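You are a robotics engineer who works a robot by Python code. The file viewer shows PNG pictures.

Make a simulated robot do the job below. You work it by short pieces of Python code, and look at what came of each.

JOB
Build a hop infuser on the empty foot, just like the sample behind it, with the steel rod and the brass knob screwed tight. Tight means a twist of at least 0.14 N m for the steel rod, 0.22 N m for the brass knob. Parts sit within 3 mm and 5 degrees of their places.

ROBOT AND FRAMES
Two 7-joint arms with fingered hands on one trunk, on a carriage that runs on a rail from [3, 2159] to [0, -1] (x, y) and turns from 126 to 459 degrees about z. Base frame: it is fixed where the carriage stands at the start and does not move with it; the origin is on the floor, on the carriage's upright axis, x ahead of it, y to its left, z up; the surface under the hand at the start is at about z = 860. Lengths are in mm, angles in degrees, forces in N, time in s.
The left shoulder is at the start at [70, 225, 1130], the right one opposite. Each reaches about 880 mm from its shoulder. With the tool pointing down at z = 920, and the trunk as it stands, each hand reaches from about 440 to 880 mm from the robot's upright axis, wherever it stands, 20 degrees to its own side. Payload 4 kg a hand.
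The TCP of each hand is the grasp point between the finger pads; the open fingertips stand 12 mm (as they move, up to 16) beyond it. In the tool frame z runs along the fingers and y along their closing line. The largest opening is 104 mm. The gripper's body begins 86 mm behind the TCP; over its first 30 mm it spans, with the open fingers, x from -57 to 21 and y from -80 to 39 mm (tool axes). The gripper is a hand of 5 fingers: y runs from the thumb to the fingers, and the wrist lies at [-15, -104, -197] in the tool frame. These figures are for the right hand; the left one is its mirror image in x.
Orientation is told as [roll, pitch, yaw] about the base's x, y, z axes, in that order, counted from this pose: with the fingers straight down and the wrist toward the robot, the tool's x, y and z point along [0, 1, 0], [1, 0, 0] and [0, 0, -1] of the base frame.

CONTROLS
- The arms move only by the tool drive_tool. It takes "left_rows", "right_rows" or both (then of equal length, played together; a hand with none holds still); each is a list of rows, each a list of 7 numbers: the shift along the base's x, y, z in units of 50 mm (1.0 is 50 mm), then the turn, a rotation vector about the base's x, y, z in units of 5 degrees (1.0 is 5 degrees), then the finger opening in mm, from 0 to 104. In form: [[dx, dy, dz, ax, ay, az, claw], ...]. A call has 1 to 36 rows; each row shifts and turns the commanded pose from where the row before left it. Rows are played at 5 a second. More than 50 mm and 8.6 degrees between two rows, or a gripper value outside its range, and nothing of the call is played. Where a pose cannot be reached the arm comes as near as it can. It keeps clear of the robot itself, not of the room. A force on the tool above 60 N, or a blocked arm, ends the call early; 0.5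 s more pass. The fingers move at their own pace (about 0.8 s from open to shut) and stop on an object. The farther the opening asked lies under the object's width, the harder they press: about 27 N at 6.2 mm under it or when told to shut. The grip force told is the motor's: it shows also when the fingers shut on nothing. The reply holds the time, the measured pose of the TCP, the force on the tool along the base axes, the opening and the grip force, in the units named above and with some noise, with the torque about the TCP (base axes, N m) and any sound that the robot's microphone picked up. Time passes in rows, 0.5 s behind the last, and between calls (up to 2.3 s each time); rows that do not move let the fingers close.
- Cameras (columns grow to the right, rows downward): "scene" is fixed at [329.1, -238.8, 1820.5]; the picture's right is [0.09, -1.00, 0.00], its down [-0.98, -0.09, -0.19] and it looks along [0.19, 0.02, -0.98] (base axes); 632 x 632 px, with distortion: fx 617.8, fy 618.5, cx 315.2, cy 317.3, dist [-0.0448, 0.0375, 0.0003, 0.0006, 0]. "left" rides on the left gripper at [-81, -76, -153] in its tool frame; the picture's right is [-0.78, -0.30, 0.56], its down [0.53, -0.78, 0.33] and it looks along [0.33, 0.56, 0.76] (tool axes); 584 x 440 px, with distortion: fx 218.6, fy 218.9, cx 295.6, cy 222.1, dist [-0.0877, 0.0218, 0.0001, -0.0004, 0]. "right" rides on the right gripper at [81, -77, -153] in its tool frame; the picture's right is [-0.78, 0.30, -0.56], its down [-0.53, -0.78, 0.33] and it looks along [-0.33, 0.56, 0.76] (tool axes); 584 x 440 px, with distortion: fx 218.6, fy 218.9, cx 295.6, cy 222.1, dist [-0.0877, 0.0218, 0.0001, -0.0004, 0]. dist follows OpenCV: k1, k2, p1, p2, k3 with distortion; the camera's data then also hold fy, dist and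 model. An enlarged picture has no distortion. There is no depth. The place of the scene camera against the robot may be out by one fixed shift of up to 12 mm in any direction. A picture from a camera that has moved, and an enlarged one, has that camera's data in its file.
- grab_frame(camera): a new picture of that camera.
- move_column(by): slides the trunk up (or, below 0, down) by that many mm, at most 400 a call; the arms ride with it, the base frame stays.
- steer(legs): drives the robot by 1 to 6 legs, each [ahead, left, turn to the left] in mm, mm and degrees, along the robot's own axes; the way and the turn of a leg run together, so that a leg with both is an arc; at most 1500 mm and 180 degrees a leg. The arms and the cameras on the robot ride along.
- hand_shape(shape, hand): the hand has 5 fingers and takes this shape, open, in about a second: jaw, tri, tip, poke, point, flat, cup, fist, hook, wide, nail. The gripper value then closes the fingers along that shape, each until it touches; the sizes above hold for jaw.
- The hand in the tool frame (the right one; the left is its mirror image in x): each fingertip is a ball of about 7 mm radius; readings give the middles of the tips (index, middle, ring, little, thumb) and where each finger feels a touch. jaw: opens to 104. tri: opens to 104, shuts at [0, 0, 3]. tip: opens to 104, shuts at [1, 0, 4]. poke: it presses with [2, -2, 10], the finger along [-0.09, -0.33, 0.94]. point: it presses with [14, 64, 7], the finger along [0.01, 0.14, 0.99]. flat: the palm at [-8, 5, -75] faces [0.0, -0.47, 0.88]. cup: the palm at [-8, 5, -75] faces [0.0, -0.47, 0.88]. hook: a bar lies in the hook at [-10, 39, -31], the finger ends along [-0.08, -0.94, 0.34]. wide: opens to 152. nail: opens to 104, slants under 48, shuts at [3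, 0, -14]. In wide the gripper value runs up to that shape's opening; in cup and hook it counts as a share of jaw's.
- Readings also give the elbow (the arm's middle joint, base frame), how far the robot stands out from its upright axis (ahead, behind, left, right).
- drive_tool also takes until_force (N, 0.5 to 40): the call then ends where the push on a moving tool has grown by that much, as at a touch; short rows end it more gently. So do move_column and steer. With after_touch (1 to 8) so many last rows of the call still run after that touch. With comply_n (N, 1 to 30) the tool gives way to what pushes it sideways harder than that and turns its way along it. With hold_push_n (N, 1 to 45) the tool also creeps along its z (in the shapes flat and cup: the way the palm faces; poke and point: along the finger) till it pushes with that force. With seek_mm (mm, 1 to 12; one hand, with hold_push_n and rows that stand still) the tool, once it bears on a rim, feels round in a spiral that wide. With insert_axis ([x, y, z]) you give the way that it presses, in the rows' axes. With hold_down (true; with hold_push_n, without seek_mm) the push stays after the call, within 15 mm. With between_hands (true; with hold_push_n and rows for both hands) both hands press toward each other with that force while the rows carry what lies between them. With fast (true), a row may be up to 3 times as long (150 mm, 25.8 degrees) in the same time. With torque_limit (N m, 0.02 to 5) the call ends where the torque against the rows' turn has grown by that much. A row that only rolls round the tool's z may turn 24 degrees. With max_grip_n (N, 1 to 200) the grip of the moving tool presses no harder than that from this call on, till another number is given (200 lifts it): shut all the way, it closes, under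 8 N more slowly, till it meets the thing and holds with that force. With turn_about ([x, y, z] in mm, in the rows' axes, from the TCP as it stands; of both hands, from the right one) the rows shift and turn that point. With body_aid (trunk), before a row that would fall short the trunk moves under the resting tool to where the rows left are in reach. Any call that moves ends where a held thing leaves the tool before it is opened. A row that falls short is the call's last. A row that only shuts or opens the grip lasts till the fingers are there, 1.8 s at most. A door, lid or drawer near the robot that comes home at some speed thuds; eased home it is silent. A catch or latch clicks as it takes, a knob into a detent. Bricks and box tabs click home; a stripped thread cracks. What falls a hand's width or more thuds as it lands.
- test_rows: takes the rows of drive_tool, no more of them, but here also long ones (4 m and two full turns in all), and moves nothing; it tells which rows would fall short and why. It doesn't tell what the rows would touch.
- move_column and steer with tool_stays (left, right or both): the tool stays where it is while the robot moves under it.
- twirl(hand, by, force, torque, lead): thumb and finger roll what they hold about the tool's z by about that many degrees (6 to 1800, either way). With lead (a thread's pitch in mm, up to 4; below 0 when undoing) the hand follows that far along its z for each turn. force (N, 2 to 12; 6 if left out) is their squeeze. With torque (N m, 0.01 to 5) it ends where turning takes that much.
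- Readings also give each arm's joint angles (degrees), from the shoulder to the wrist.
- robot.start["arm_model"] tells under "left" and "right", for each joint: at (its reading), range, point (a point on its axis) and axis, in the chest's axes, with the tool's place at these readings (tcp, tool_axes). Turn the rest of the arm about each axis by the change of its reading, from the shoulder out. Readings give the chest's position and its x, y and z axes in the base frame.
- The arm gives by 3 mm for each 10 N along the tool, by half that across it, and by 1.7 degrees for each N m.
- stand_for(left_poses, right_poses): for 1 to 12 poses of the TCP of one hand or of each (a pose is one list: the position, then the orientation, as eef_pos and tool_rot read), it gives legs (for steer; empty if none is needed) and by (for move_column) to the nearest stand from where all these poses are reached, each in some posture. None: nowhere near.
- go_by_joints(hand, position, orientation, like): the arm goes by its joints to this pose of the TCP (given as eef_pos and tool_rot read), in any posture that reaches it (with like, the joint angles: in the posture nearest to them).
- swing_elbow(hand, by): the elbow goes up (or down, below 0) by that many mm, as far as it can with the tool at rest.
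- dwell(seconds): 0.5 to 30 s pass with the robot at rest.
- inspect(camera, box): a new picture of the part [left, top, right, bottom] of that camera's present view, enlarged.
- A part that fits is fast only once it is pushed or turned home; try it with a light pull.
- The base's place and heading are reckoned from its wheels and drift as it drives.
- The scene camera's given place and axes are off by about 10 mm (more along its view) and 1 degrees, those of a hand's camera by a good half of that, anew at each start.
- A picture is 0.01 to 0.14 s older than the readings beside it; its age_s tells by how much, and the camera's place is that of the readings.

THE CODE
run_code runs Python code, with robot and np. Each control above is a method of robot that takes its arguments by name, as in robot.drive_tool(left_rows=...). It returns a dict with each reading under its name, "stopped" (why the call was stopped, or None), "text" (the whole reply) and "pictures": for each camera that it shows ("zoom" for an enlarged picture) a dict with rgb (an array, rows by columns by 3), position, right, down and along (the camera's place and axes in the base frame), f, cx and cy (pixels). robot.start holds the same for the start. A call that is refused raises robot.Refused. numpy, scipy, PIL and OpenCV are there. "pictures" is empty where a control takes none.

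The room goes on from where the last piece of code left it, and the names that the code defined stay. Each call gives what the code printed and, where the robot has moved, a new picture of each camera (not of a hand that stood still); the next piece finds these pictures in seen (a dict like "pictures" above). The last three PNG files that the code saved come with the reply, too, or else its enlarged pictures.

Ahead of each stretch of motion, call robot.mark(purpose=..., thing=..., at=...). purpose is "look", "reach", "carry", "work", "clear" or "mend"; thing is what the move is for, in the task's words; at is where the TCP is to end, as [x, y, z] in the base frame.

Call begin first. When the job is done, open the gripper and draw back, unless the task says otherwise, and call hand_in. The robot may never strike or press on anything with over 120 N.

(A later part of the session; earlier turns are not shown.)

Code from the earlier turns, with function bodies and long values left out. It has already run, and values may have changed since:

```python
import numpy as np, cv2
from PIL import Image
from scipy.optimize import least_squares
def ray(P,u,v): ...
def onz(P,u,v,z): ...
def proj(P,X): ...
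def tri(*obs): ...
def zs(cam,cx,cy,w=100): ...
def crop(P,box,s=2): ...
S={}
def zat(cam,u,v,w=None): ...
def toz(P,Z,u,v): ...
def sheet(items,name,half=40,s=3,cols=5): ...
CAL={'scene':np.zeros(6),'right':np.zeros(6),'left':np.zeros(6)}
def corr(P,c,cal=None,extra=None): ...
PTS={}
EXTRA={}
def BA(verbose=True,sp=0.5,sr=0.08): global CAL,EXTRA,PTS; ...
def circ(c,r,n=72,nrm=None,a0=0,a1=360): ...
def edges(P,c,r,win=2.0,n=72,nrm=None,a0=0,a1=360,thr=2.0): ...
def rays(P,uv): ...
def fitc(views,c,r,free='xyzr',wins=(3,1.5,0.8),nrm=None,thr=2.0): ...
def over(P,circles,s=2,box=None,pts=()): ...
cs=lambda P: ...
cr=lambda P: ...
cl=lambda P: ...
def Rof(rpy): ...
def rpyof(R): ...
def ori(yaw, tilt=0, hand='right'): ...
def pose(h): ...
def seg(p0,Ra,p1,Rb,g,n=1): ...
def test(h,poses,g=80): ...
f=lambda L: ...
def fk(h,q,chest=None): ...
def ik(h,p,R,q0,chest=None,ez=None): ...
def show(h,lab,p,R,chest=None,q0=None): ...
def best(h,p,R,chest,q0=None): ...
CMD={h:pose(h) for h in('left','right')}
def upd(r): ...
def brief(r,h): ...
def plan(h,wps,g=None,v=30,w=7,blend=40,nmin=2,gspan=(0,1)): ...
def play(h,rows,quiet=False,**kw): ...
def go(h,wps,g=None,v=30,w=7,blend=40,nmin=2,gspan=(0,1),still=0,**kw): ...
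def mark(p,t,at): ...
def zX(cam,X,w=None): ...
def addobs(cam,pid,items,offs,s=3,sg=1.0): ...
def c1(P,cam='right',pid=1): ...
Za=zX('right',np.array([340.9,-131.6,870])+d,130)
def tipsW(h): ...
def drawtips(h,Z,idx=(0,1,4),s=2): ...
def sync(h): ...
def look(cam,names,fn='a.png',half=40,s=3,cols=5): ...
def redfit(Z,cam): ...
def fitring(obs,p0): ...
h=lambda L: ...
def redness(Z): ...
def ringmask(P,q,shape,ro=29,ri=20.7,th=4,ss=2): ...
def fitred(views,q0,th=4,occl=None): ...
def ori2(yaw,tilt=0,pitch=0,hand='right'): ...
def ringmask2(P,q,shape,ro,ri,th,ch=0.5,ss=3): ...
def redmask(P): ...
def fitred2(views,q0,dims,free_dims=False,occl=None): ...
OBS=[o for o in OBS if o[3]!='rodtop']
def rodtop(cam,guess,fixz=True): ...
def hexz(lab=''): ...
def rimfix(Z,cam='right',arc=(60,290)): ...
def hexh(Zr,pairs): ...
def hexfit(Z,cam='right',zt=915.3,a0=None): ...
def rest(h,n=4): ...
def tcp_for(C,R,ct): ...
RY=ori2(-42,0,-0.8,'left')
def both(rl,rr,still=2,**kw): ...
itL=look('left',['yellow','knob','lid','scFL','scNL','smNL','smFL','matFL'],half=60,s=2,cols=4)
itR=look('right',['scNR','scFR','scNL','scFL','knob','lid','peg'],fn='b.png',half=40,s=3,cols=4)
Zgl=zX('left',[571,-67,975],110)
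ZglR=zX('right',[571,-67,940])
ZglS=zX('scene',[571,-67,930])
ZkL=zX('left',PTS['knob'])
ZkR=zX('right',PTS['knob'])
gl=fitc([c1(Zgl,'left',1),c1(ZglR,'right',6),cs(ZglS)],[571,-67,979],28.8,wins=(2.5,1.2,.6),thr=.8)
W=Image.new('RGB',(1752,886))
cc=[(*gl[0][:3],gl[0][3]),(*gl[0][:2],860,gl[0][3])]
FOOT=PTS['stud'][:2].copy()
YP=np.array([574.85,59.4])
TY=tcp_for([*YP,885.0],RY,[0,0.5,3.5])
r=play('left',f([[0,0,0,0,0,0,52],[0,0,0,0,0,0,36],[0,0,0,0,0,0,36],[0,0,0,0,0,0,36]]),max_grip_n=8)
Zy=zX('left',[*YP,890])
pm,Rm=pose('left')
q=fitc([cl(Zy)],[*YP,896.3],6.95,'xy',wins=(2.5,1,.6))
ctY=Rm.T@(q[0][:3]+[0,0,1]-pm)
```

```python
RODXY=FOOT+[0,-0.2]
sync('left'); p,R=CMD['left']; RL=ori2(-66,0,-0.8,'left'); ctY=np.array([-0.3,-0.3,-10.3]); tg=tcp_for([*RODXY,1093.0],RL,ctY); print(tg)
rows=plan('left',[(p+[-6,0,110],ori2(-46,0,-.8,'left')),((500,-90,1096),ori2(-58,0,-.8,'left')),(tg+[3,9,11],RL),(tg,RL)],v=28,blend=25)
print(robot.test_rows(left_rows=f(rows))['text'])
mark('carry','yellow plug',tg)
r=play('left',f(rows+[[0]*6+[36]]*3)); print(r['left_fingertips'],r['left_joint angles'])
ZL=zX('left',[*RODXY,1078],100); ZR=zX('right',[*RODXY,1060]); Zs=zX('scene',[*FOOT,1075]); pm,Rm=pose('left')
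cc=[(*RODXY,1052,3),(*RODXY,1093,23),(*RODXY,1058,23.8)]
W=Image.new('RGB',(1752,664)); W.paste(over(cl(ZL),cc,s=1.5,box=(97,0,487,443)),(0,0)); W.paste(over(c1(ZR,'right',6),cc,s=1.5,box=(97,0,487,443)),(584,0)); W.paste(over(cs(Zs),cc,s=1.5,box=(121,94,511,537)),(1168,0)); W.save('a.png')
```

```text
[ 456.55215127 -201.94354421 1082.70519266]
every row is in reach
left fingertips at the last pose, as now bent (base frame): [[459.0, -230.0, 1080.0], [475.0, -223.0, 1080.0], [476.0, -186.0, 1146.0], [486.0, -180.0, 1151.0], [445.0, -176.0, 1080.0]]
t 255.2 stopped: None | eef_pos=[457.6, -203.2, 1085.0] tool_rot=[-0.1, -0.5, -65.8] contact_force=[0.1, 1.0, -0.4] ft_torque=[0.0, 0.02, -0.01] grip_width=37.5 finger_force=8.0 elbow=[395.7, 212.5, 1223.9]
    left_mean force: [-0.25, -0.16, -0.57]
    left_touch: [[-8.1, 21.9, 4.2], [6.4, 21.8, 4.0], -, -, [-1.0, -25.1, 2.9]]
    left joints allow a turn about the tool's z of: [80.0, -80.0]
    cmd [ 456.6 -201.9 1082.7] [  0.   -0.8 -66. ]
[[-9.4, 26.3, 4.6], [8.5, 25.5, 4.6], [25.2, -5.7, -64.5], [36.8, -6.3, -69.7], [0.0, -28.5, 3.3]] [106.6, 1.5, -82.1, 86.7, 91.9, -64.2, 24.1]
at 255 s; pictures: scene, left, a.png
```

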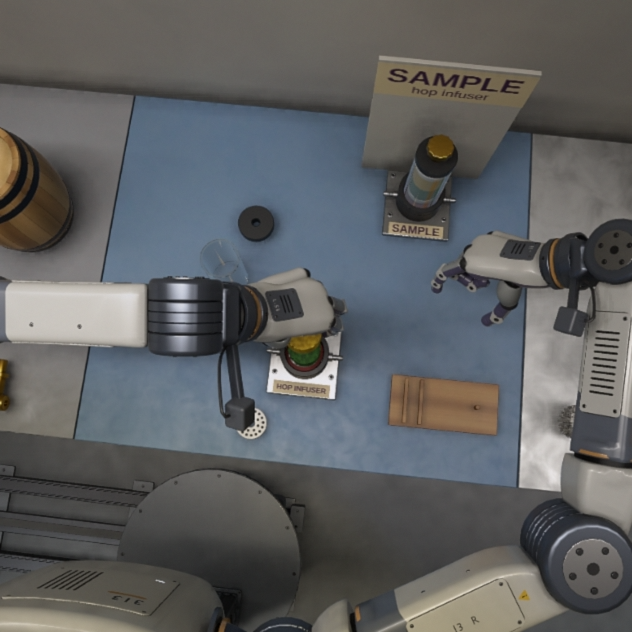

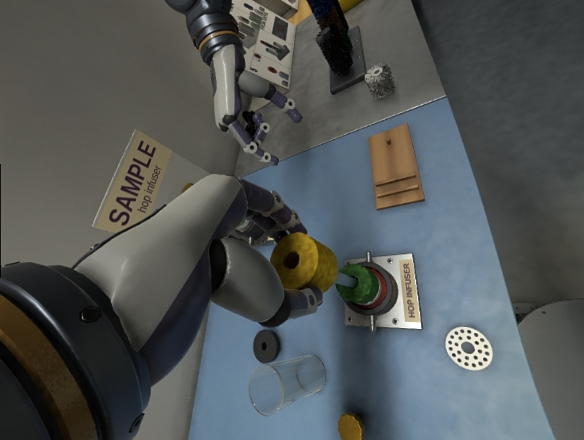

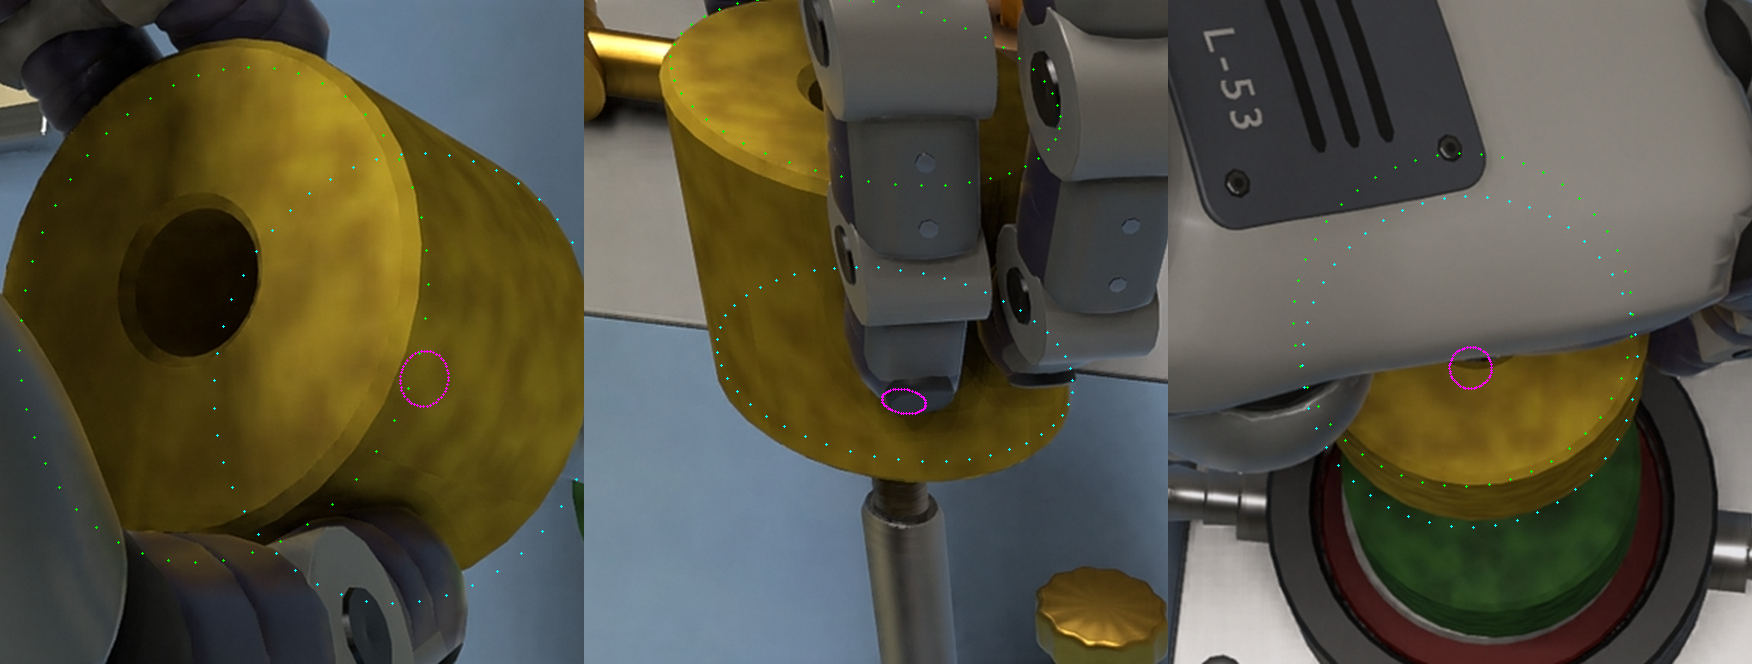

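```python
print('rod top',fitc([c1(ZkR,'right',6)],[*FOOT,1052],3,'xz',wins=(2,1,.6)))
itL=look('left',['scNL','scNR','scFL','peg','lid','knob'],fn='b.png',half=40,s=3,cols=6)
Ps,PR=cs(Zs),c1(ZR,'right',6)
top=fitc([(Ps,120,250),(PR,150,240)],[456.5,-203.5,1093],23.8,'xyz',wins=(2,1.2,.6),thr=1); print('top',top)
bot=fitc([(Ps,140,230),(PR,200,330)],[456.5,-203.5,1058.5],23.8,'xyz',wins=(2.5,1.2,.6),thr=1); print('bot',bot)
cc=[tuple(top[0]),tuple(bot[0])]
W=Image.new('RGB',(1168,664)); W.paste(over(PR,cc,s=1.5,box=(97,0,487,443)),(0,0)); W.paste(over(Ps,cc,s=1.5,box=(121,94,511,537)),(584,0)); W.save('a.png')
```

```text
rod top (array([ 455.99, -201.46, 1052.74,    3.  ]), 0.07, 69)
top (array([ 457.02, -203.39, 1093.3 ,   23.8 ]), 0.18, 139)
bot (array([ 457.27, -202.82, 1057.48,   23.8 ]), 0.05, 112)
at 255 s; pictures: b.png, a.png
```

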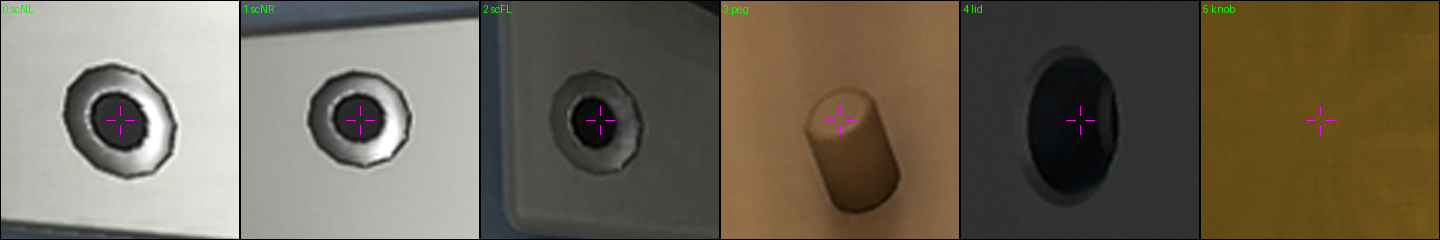

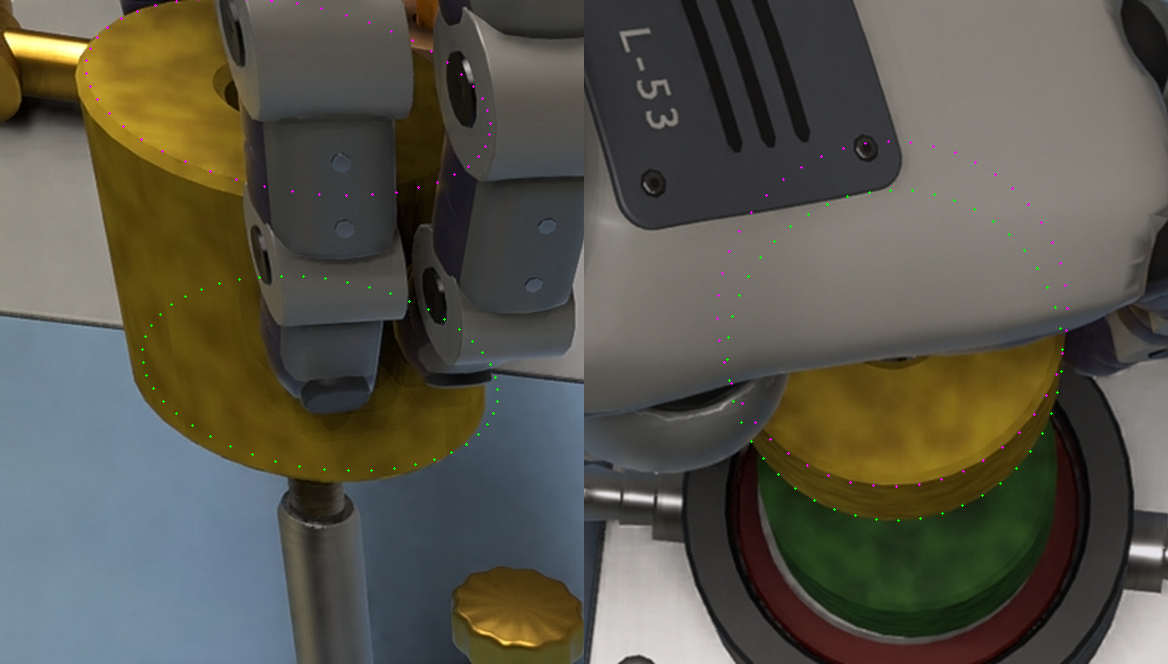

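```python
addobs('left',2,itL,[(0,1),(0,-3),(-6,2),(-4,-7,2),(-12,5,1.5),None],s=3)
BA(verbose=False,sp=0.8,sr=0.12); FOOT=PTS['stud'][:2].copy(); RODXY=FOOT.copy(); print(CAL['left'].round(2),EXTRA[('left',2)].round(2),PTS['stud'].round(2))
REF6=[o for o in OBS if o[0]=='right' and o[1]==6 and o[3] in('scNR','scFR','peg','lid')]
def reloc(cam='right',refs=None,verbose=True):
    refs=refs or REF6; ob=[]
    for c,pid,Z0,n,u0,v0,sg in refs:
        Z=zX(cam,PTS[n]); u,v=proj(corr(Z,cam),PTS[n])[0]; hh=26
        g=lambda Z:cv2.cvtColor(Z['rgb'],cv2.COLOR_RGB2GRAY).astype(np.float32)
        T=cv2.getRectSubPix(g(Z0),(2*hh+1,2*hh+1),(float(u0),float(v0))); I=cv2.getRectSubPix(g(Z),(2*hh+61,2*hh+61),(float(u),float(v)))
        M=cv2.matchTemplate(I,T,cv2.TM_CCOEFF_NORMED); _,mx,_,(a,b)=cv2.minMaxLoc(M)
        if mx>0.8 and 0<a<60 and 0<b<60:
            sub=lambda l,c_,r:0.5*(l-r)/(l-2*c_+r)
            ob.append((Z,n,u+a-30+sub(M[b,a-1],M[b,a],M[b,a+1]),v+b-30+sub(M[b-1,a],M[b,a],M[b+1,a])))
    s=least_squares(lambda e:np.r_[np.concatenate([(proj(corr(Z,cam,extra=e),PTS[n])[0]-[u,v])/0.6 for Z,n,u,v in ob]),e/[1,1,1,.1,.1,.1]],np.zeros(6))
    if verbose: print('reloc',len(ob),s.x.round(2),np.abs(s.fun[:2*len(ob)]).max().round(1))
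    return s.x
e=reloc(); PR=corr(ZR,'right',extra=e); Ps=cs(Zs); PL=c1(ZL,'left',2)
top=fitc([(Ps,120,250),(PR,150,240),(PL,100,260)],[456.5,-203.5,1093],23.8,'xyz',wins=(2,1.2,.6),thr=1); print('top',top)
bot=fitc([(Ps,140,230),(PR,200,330)],[456.5,-203.5,1058],23.8,'xyz',wins=(2.5,1.2,.6),thr=1); print('bot',bot)
hole=fitc([PL],top[0][:3],6.95,'xy',wins=(1,.5),thr=1); print('hole',hole,pm,Rm.T@(top[0][:3]-pm))
cc=[tuple(top[0]),tuple(bot[0]),(*RODXY,1035.5,6)]
W=Image.new('RGB',(1752,664)); W.paste(over(PR,cc,s=1.5,box=(97,0,487,443)),(0,0)); W.paste(over(Ps,cc,s=1.5,box=(121,94,511,537)),(584,0)); W.paste(over(PL,cc,s=1.5,box=(97,0,487,443)),(1168,0)); W.save('a.png')
```

```text
[-1.98  0.98  3.81  0.17 -0.25  0.13] [ 0.13  0.03 -0.49  0.    0.03 -0.01] [ 456.07 -201.34  911.55]
reloc 4 [ 1.18  0.56 -0.55  0.05 -0.07 -0.01] 0.8
top (array([ 457.36, -203.34, 1093.12,   23.8 ]), 0.12, 210)
bot (array([ 457.4 , -202.63, 1057.03,   23.8 ]), 0.08, 138)
hole (array([ 457.53, -203.17, 1093.12,    6.95]), 0.05, 72) [ 457.6 -203.2 1085. ] [-0.29046871  0.10017364 -8.1189404 ]
at 255 s; pictures: a.png
```

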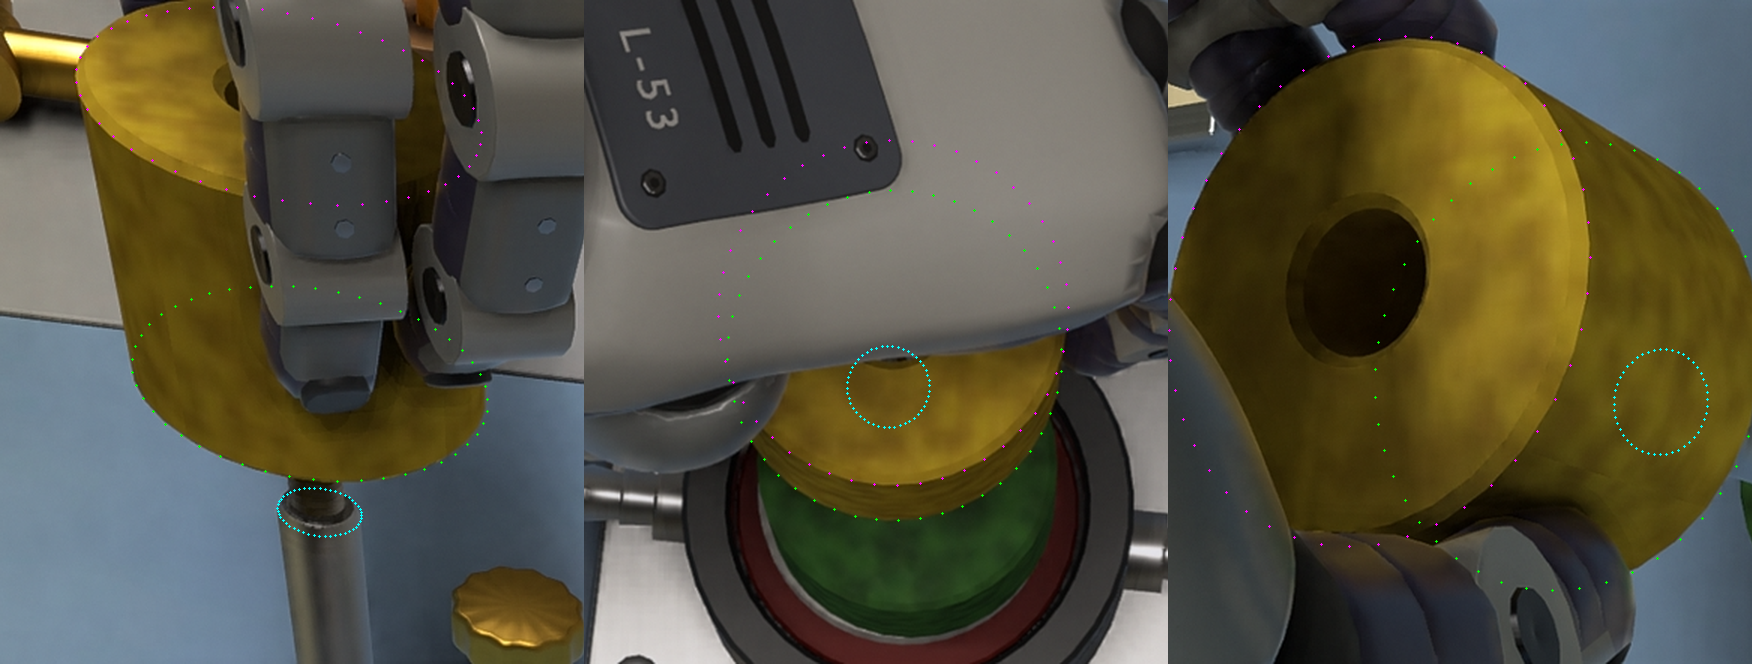

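```python
p,R=CMD['left']; mark('carry','yellow plug',p+[-1.3,1.7,-94]); g=36
rows=[[-1.3/50,1.7/50,-1/50,-0.18,0,0,g]]+[[0,0,-4/50,0,0,0,g]]*6+[[0,0,-5/50,0,0,0,g]]*12+[[0,0,-2/50,0,0,0,g]]*8
r=play('left',f(rows),until_force=5); print(r['left_fingertips'])
ZL=zX('left',pose('left')[0],110); ZR=zX('right',[*RODXY,985],110); Zs=zX('scene',[*FOOT,985]); pm,Rm=pose('left')
e=reloc(); PR=corr(ZR,'right',extra=e); Ps=cs(Zs)
top=fitc([(Ps,120,250),(PR,150,240)],[*RODXY,pm[2]+8],23.8,'xyz',wins=(2,1.2,.6),thr=1); print('top',top)
cc=[tuple(top[0])]
W=Image.new('RGB',(1752,664)); W.paste(over(PR,cc,s=1.5,box=(97,0,487,443)),(0,0)); W.paste(over(Ps,cc,s=1.5,box=(121,94,511,537)),(584,0)); W.paste(over(cl(ZL),[],s=1.5,box=(97,0,487,443)),(1168,0)); W.save('a.png')
```

```text
t 260.9 stopped: stopped in row 26 (left hand): the force on the tool changed by as much as was asked; the commanded pose now lies on the row's line, as far along as the tool got | eef_pos=[455.3, -200.9, 991.4] tool_rot=[-0.4, -1.4, -65.7] contact_force=[0.5, 0.2, 0.6] ft_torque=[0.0, 0.0, -0.01] grip_width=37.8 finger_force=8.0 elbow=[408.1, 227.3, 1176.8]
    left_touch: [[-8.3, 22.1, 4.2], [7.0, 22.0, 4.0], -, -, [-1.5, -24.1, 2.5]]
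    left joints allow a turn about the tool's z of: [90.0, -90.0]
    stopped in row 26 (left hand): the force on the tool changed by as much as was asked; the commanded pose now lies on the row's line, as far along as the tool got
    cmd [ 455.3 -200.9  991.4] [ -0.4  -1.4 -65.7]
[[-9.4, 26.3, 4.6], [8.5, 25.5, 4.6], [25.2, -5.7, -64.5], [36.8, -6.3, -69.7], [0.0, -28.5, 3.3]]
reloc 4 [ 1.28  0.58 -0.49  0.04 -0.07  0.  ] 0.5
top (array([ 455.38, -200.74, 1000.66,   23.8 ]), 0.05, 139)
at 261 s; pictures: scene, left, a.png
```

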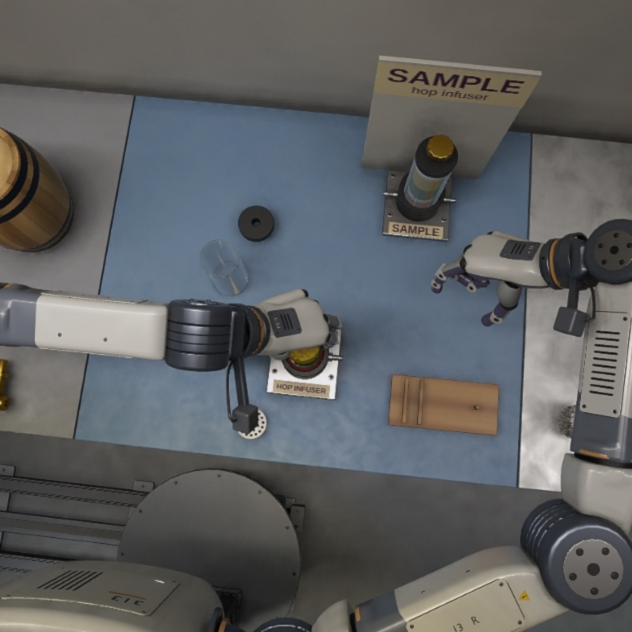

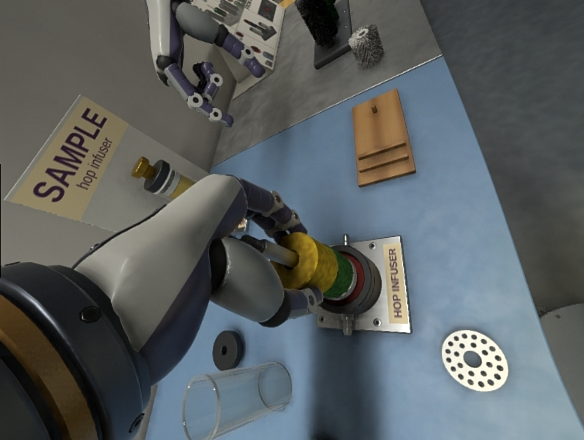

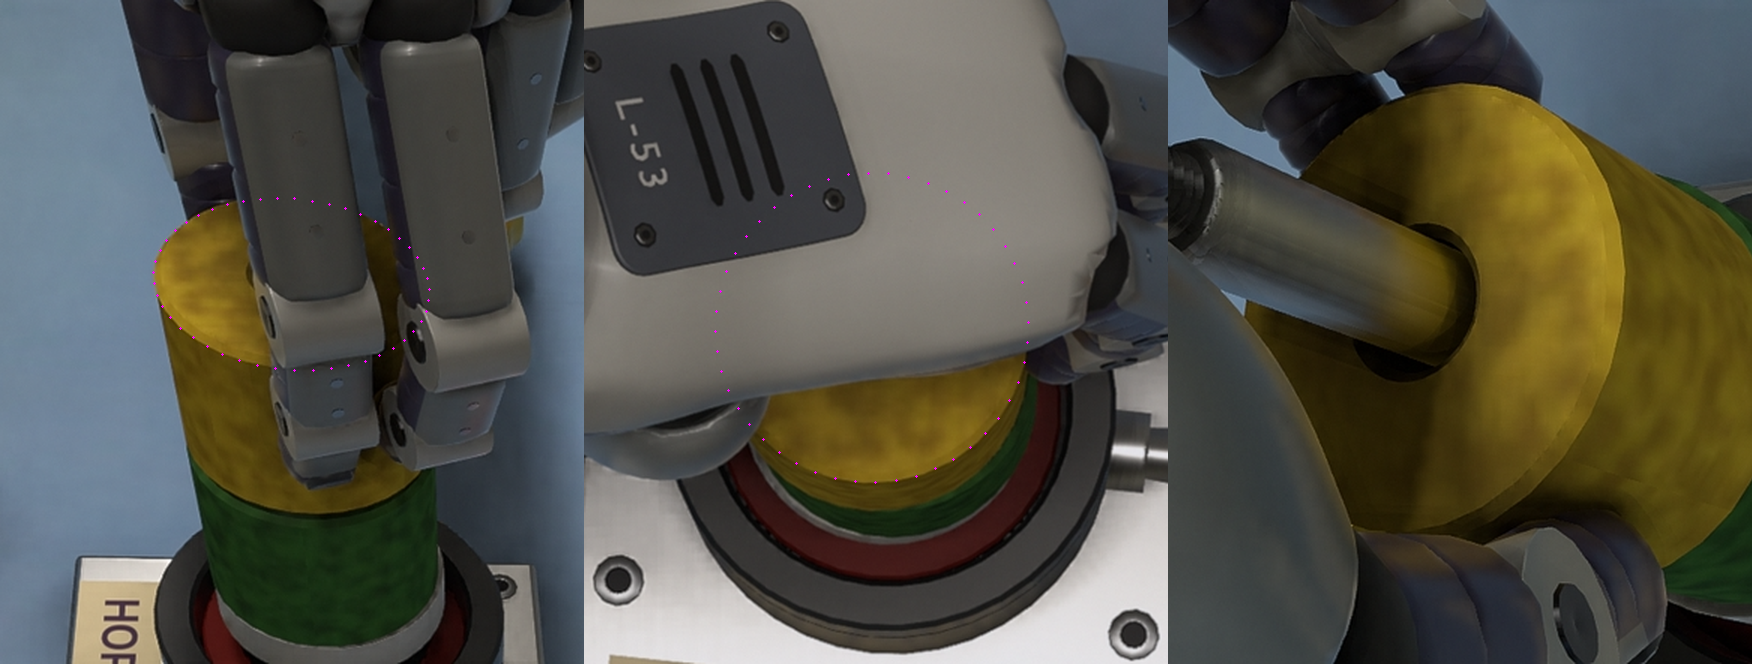

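```python
ZaL=zX('left',[342,-129,870],110); 
sa=fitc([cs(S['sieveA']),c1(Za,pid=1),cl(ZaL)],[342.3,-128.5,869.8],24.1,'xyz',wins=(2,1,.6)); print(sa)
SA=sa[0][:2]; RA=ori2(-74,0,-1.4,'left'); TA=tcp_for([*SA,868.0],RA,[-0.3,-0.3,3.8]); print(TA)
p,R=CMD['left']; mark('clear','yellow plug',p+[0,0,80])
r=play('left',f([[0.6/50,-0.6/50,0.2/50,0,0,0,36],[0,0,0,0,0,0,52],[0,0,2/50,0,0,0,62]]),quiet=True); print(r['stopped'])
p,R=CMD['left']
rows=plan('left',[(p+[0,0,84],R),((385,-155,1075),ori2(-71,0,-1.4,'left')),(TA+[0,0,110],RA),(TA+[0,0,45],RA)],g=62,v=28,blend=22)
print(robot.test_rows(left_rows=f(rows+seg(TA+[0,0,45],RA,TA,RA,62)))['text'])
mark('reach','sieve disc',TA+[0,0,45])
r=play('left',f(rows+[[0]*6+[62]]*2)); print(r['left_fingertips'],r['left_joint angles'])
ZaL=zX('left',[*SA,870],96); pm,Rm=pose('left'); q=fitc([cl(ZaL)],[*SA,870],24.1,'xy',wins=(3,1.5,.6)); print(q)
ZR=zX('right',[*RODXY,985],110); Zs=zX('scene',[*FOOT,985])
print('yellow',fitc([cs(Zs)],[*RODXY,1000.7],23.8,'xy',wins=(2,1,.6),thr=1),'rod',fitc([cs(Zs)],[*RODXY,1052.7],3,'xy',wins=(1.5,.6)))
W=Image.new('RGB',(1752,443)); W.paste(over(cl(ZaL),[tuple(q[0])],s=1),(0,0)); W.paste(Image.fromarray(ZR['rgb']),(584,0)); W.paste(Image.fromarray(Zs['rgb']).crop((24,94,608,537)),(1168,0)); W.save('a.png')
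```

```text
(array([ 341.75, -128.45,  869.58,   24.1 ]), 0.11, 160)
[ 342.09545423 -128.56635549  871.80619531]
None
every row is in reach
left fingertips at the last pose, as now bent (base frame): [[344.0, -168.0, 868.0], [361.0, -163.0, 868.0], [364.0, -114.0, 927.0], [375.0, -110.0, 934.0], [331.0, -91.0, 866.0]]
t 265.9 stopped: None | eef_pos=[341.6, -127.3, 915.2] tool_rot=[0.1, -1.5, -74.4] contact_force=[0.8, 0.3, -0.1] ft_torque=[-0.02, -0.03, 0.01] grip_width=64.8 finger_force=0.2 elbow=[401.8, 293.3, 1138.1]
    left_mean force: [0.12, -0.12, 0.46]
    left joints allow a turn about the tool's z of: [200.0, -130.0]
    cmd [ 342.1 -128.6  916.8] [  0.   -1.4 -74. ]
[[-8.6, 38.3, 4.4], [8.6, 37.7, 3.8], [24.9, -7.5, -55.7], [36.2, -8.3, -62.2], [0.2, -39.0, 4.4]] [91.7, 14.8, -94.7, 122.3, 64.3, -54.5, 42.0]
(array([ 341.09, -130.61,  870.  ,   24.1 ]), 0.14, 72)
yellow (array([ 455.13, -201.51, 1000.7 ,   23.8 ]), 0.05, 71) rod (array([ 456.04, -201.77, 1052.7 ,    3.  ]), 0.02, 72)
at 266 s; pictures: scene, left, a.png
```

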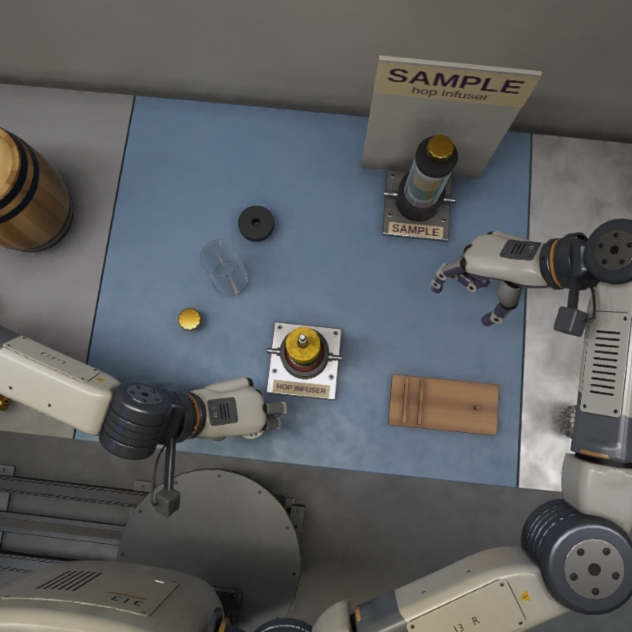

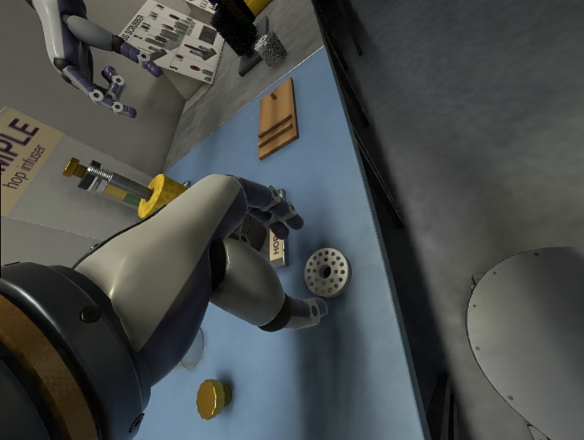

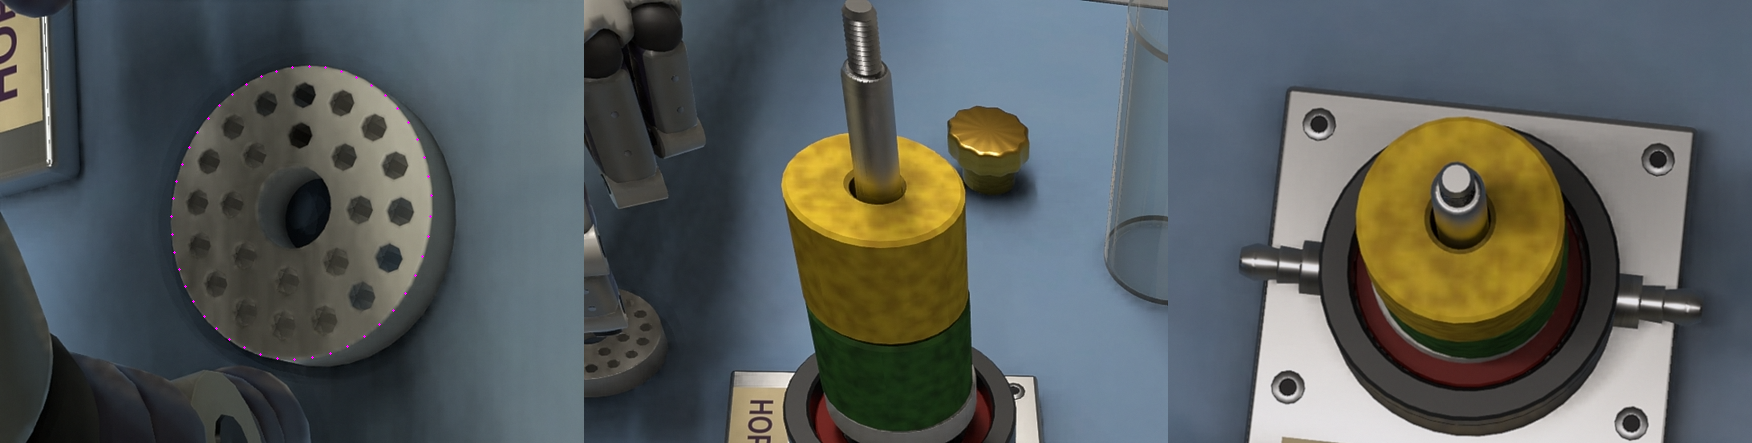

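```python
RODXY=np.array([456.05,-201.7])
p,R=CMD['left']; tg=p+[0,-2.8,-38]; mark('reach','sieve disc',tg+[0,0,-6])
r=go('left',[(tg+[0,0,14],R),(tg,R)],g=56,v=11,blend=6)
r=play('left',f([[0,0,-1.5/50,0,0,0,56]]*7),until_force=2.5); print(r['left_fingertips']); print((tipsW('left')[[0,1,4]]-[*SA,0]).round(1))
ZaL=zX('left',[*SA,870],96); pm,Rm=pose('left'); q=fitc([cl(ZaL)],[*SA,870],24.1,'xy',wins=(4,2,1,.6)); print(q,Rm.T@(q[0][:3]-pm))
over(cl(ZaL),[tuple(q[0])],s=1.5,pts=tipsW('left')[[0,1,4]]).save('a.png')
```

```text
t 267.5 stopped: None | eef_pos=[341.7, -131.5, 876.3] tool_rot=[0.1, -1.5, -74.4] contact_force=[0.2, 0.6, 0.5] ft_torque=[0.01, -0.02, 0.0] grip_width=56.2 finger_force=0.1 elbow=[403.5, 287.8, 1110.8]
    left joints allow a turn about the tool's z of: [190.0, -130.0]
    cmd [ 342.1 -131.4  878.8] [  0.   -1.4 -74. ]
t 269.2 stopped: stopped in row 6 (left hand): the force on the tool changed by as much as was asked; the commanded pose now lies on the row's line, as far along as the tool got | eef_pos=[341.5, -132.1, 872.9] tool_rot=[0.1, -1.5, -74.4] contact_force=[0.0, -0.4, 1.2] ft_torque=[0.03, 0.04, 0.01] grip_width=56.2 finger_force=0.1 elbow=[403.4, 288.0, 1109.5]
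    left_touch: [-, -, -, -, [-4.0, -39.7, 11.8]]
    left joints allow a turn about the tool's z of: [180.0, -130.0]
    stopped in row 6 (left hand): the force on the tool changed by as much as was asked; the commanded pose now lies on the row's line, as far along as the tool got
    cmd [ 341.5 -132.1  872.9] [  0.1  -1.5 -74.4]
[[-8.0, 34.9, 3.7], [9.5, 34.8, 4.0], [24.9, -7.5, -55.7], [36.2, -8.3, -62.2], [-0.5, -35.8, 3.1]]
[[  1.5 -39.5 870.1]
 [ 18.3 -34.7 869.8]
 [-10.3  30.6 868.9]]
(array([ 341.31, -129.76,  870.  ,   24.1 ]), 0.14, 71) [ 0.4413164  -2.38001849  2.83944569]
at 269 s; pictures: scene, left, a.png
```

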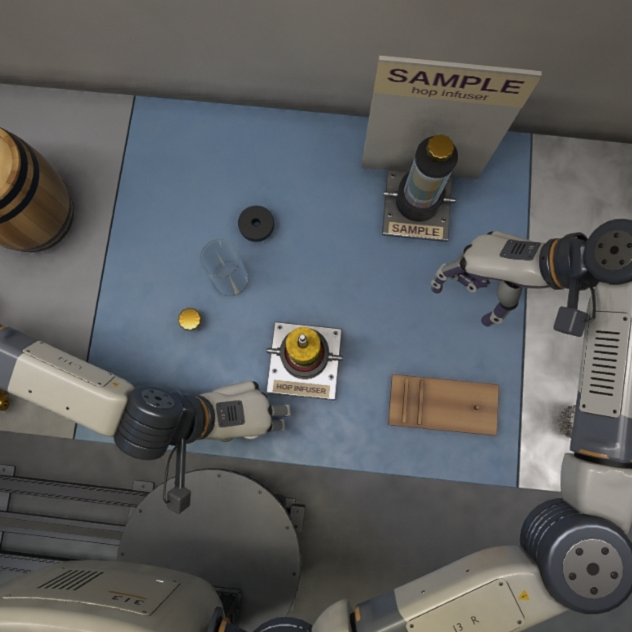

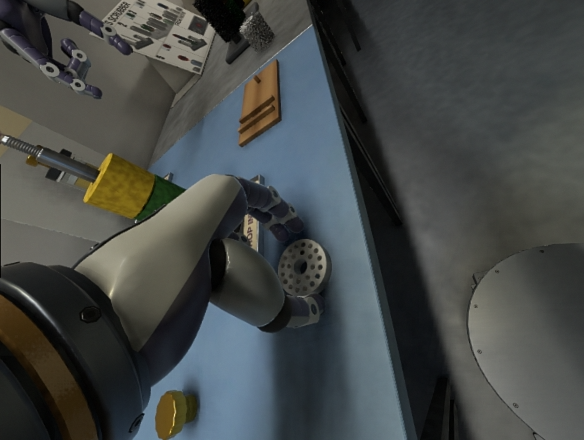

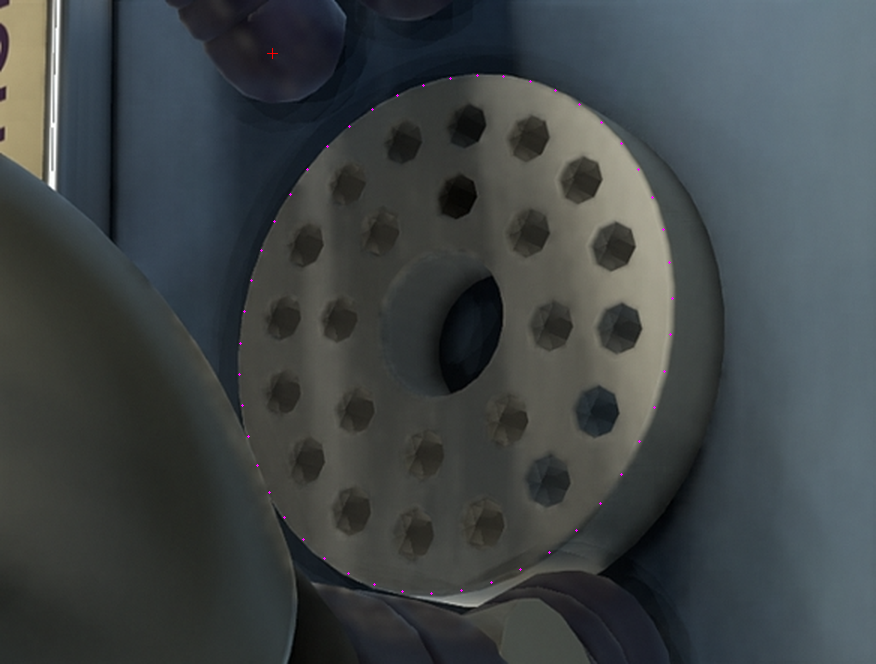

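```python
p,R=CMD['left']; R2=ori2(-74.4,0.1,0.2,'left'); mark('reach','sieve disc',p+[-0.4,1.9,-1.3])
rows=seg(p,R,p+[-0.4,1.9,-1.0],R2,56,1)+[[0,0,0,0,0,0,56]]*2+[[0,0,0,0,0,0,34]]*3
r=play('left',f(rows),hold_push_n=5,insert_axis=[0,0,-1],max_grip_n=7); print(r['left_fingertips']); print((tipsW('left')[[0,1,4]]-[*SA,0]).round(1))
pm,Rm=pose('left'); print([ (pm+Rm@np.array(t)).round(1) for t in r['left_touch'] if t is not None])
ZaL=zX('left',[*SA,870],96); q=fitc([cl(ZaL)],[*SA,870],24.1,'xy',wins=(4,2,1,.6)); ctA=Rm.T@(q[0][:3]-pm); print(q,ctA)
over(cl(ZaL),[tuple(q[0])],s=1.5,pts=tipsW('left')[[0,1,4]]).save('a.png')
```

```text
t 271.1 stopped: None | eef_pos=[342.0, -130.9, 871.7] tool_rot=[-0.1, 0.0, -74.6] contact_force=[-0.6, 0.4, 4.1] ft_torque=[-0.04, 0.08, -0.01] grip_width=43.0 finger_force=6.6 elbow=[406.3, 282.6, 1112.7]
    left_mean force: [-0.27, 0.32, 5.12]
    left_touch: [[-10.7, 25.9, 8.3], [6.8, 23.3, 3.5], -, -, [-0.5, -24.5, 5.9]]
    left joints allow a turn about the tool's z of: [170.0, -130.0]
    cmd [ 342.  -130.9  871.7] [ -0.1  -0.  -74.6]
[[-8.8, 27.6, 3.4], [8.9, 28.9, 3.1], [25.3, -7.7, -63.2], [36.1, -6.8, -67.6], [-0.2, -29.0, 3.7]]
[[ -0.9 -31.4 868.3]
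 [ 16.5 -28.  868.6]
 [ -7.7  25.5 868. ]]
[array([ 338.5, -158.7,  863.4]), array([ 354.7, -151.6,  868.2]), array([ 335. , -107.4,  865.8])]
(array([ 342.64, -132.1 ,  870.  ,   24.1 ]), 0.11, 65) [0.30132032 1.3268704  1.69947669]
at 271 s; pictures: scene, left, a.png
```

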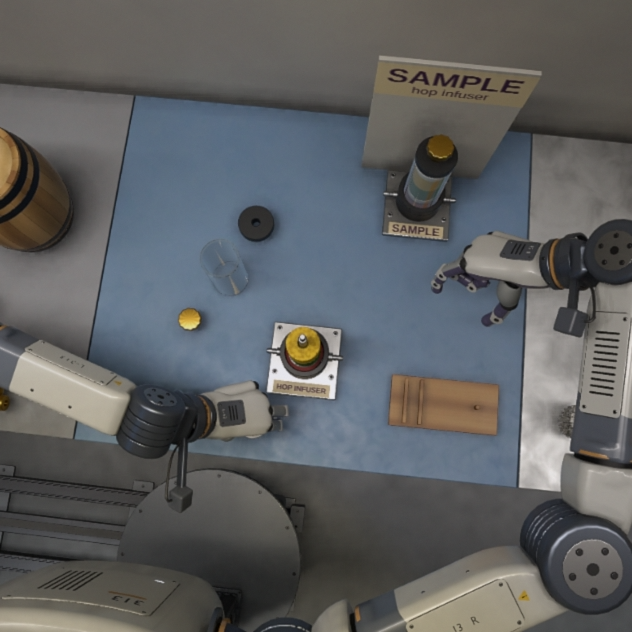

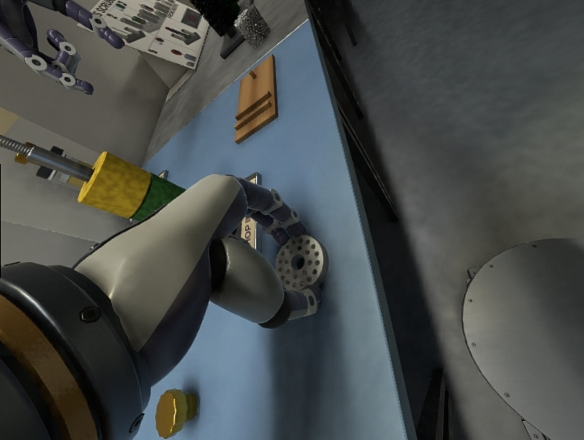

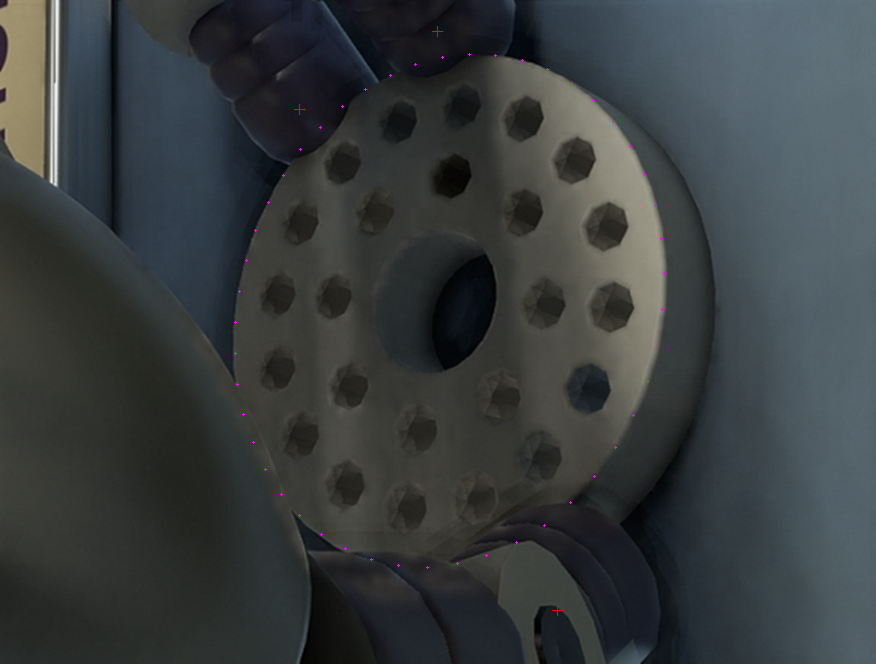

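```python
p,R=CMD['left']; p=p+[0,0,-1.5]; CMD['left']=(p,R); RL=ori2(-68,0,0,'left'); ctA=np.array([0.1,0.6,1.9]); tg=tcp_for([*RODXY,1067.5],RL,ctA); print(tg)
mark('carry','sieve disc',tg)
rows=[[0,0,3/50,0,0,0,34],[0,0,8/50,0,0,0,34]]; CMD['left']=(p+[0,0,11],R)
rows+=plan('left',[(p+[8,-5,130],R),(p+[32,-20,206],R),(tg+[-8,5,11],RL),(tg,RL)],v=24,blend=22); CMD['left']=(p,R)
r=play('left',f(rows+[[0]*6+[34]]*3)); print(r['left_fingertips'],r['left_joint angles'])
def views(z,w=100):
    ZL=zX('left',[*RODXY,z],w); ZR=zX('right',[*RODXY,z]); Zs=zX('scene',[*FOOT,z]); e=reloc()
    return cl(ZL),corr(ZR,'right',extra=e),cs(Zs)
def trip(V,cc,fn='a.png'):
    W=Image.new('RGB',(1752,664)); W.paste(over(V[0],cc,s=1.5,box=(97,0,487,443)),(0,0)); W.paste(over(V[1],cc,s=1.5,box=(97,0,487,443)),(584,0)); W.paste(over(V[2],cc,s=1.5,box=(121,94,511,537)),(1168,0)); W.save(fn)
V=views(1062); pm,Rm=pose('left')
top=fitc([(V[2],120,250),(V[1],130,240),(V[0],100,260)],pm+Rm@ctA,24.1,'xyz',wins=(2.5,1.2,.6),thr=1); print('top',top,Rm.T@(top[0][:3]-pm))
print('left only',fitc([V[0]],top[0][:3],24.1,'xyab',wins=(2,1,.6)))
trip(V,[tuple(top[0]),(*top[0][:3],6.8),(*RODXY,1052.7,3)])
```

```text
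[ 455.73251766 -201.18115035 1069.4       ]
t 275.2 stopped: None | eef_pos=[453.7, -201.2, 1067.9] tool_rot=[-0.1, 0.3, -67.8] contact_force=[-0.8, 0.2, 0.2] ft_torque=[-0.01, -0.01, 0.0] grip_width=42.9 finger_force=6.8 elbow=[397.7, 215.0, 1210.4]
    left_mean force: [0.08, -0.04, 0.02]
    left_touch: [[-8.0, 22.6, 4.1], [7.4, 23.9, 3.0], -, -, [1.4, -23.1, 3.2]]
    left joints allow a turn about the tool's z of: [80.0, -80.0]
    cmd [ 455.7 -201.2 1069.4] [  0.   0. -68.]
[[-8.8, 27.6, 3.4], [8.9, 28.9, 3.1], [25.2, -3.7, -66.6], [37.1, -5.2, -70.0], [-0.2, -28.1, 3.4]] [104.7, 1.6, -82.0, 87.4, 91.3, -64.5, 22.2]
reloc 4 [ 1.18  0.4  -0.49  0.04 -0.07  0.01] 0.7
top (array([ 456.25, -202.3 , 1065.68,   24.1 ]), 0.11, 200) [1.94919863 1.99354832 2.20619351]
left only (array([ 456.49, -202.42, 1065.68,   24.1 ,   -0.03,   -0.02]), 0.06, 60)
at 275 s; pictures: scene, left, a.png
```

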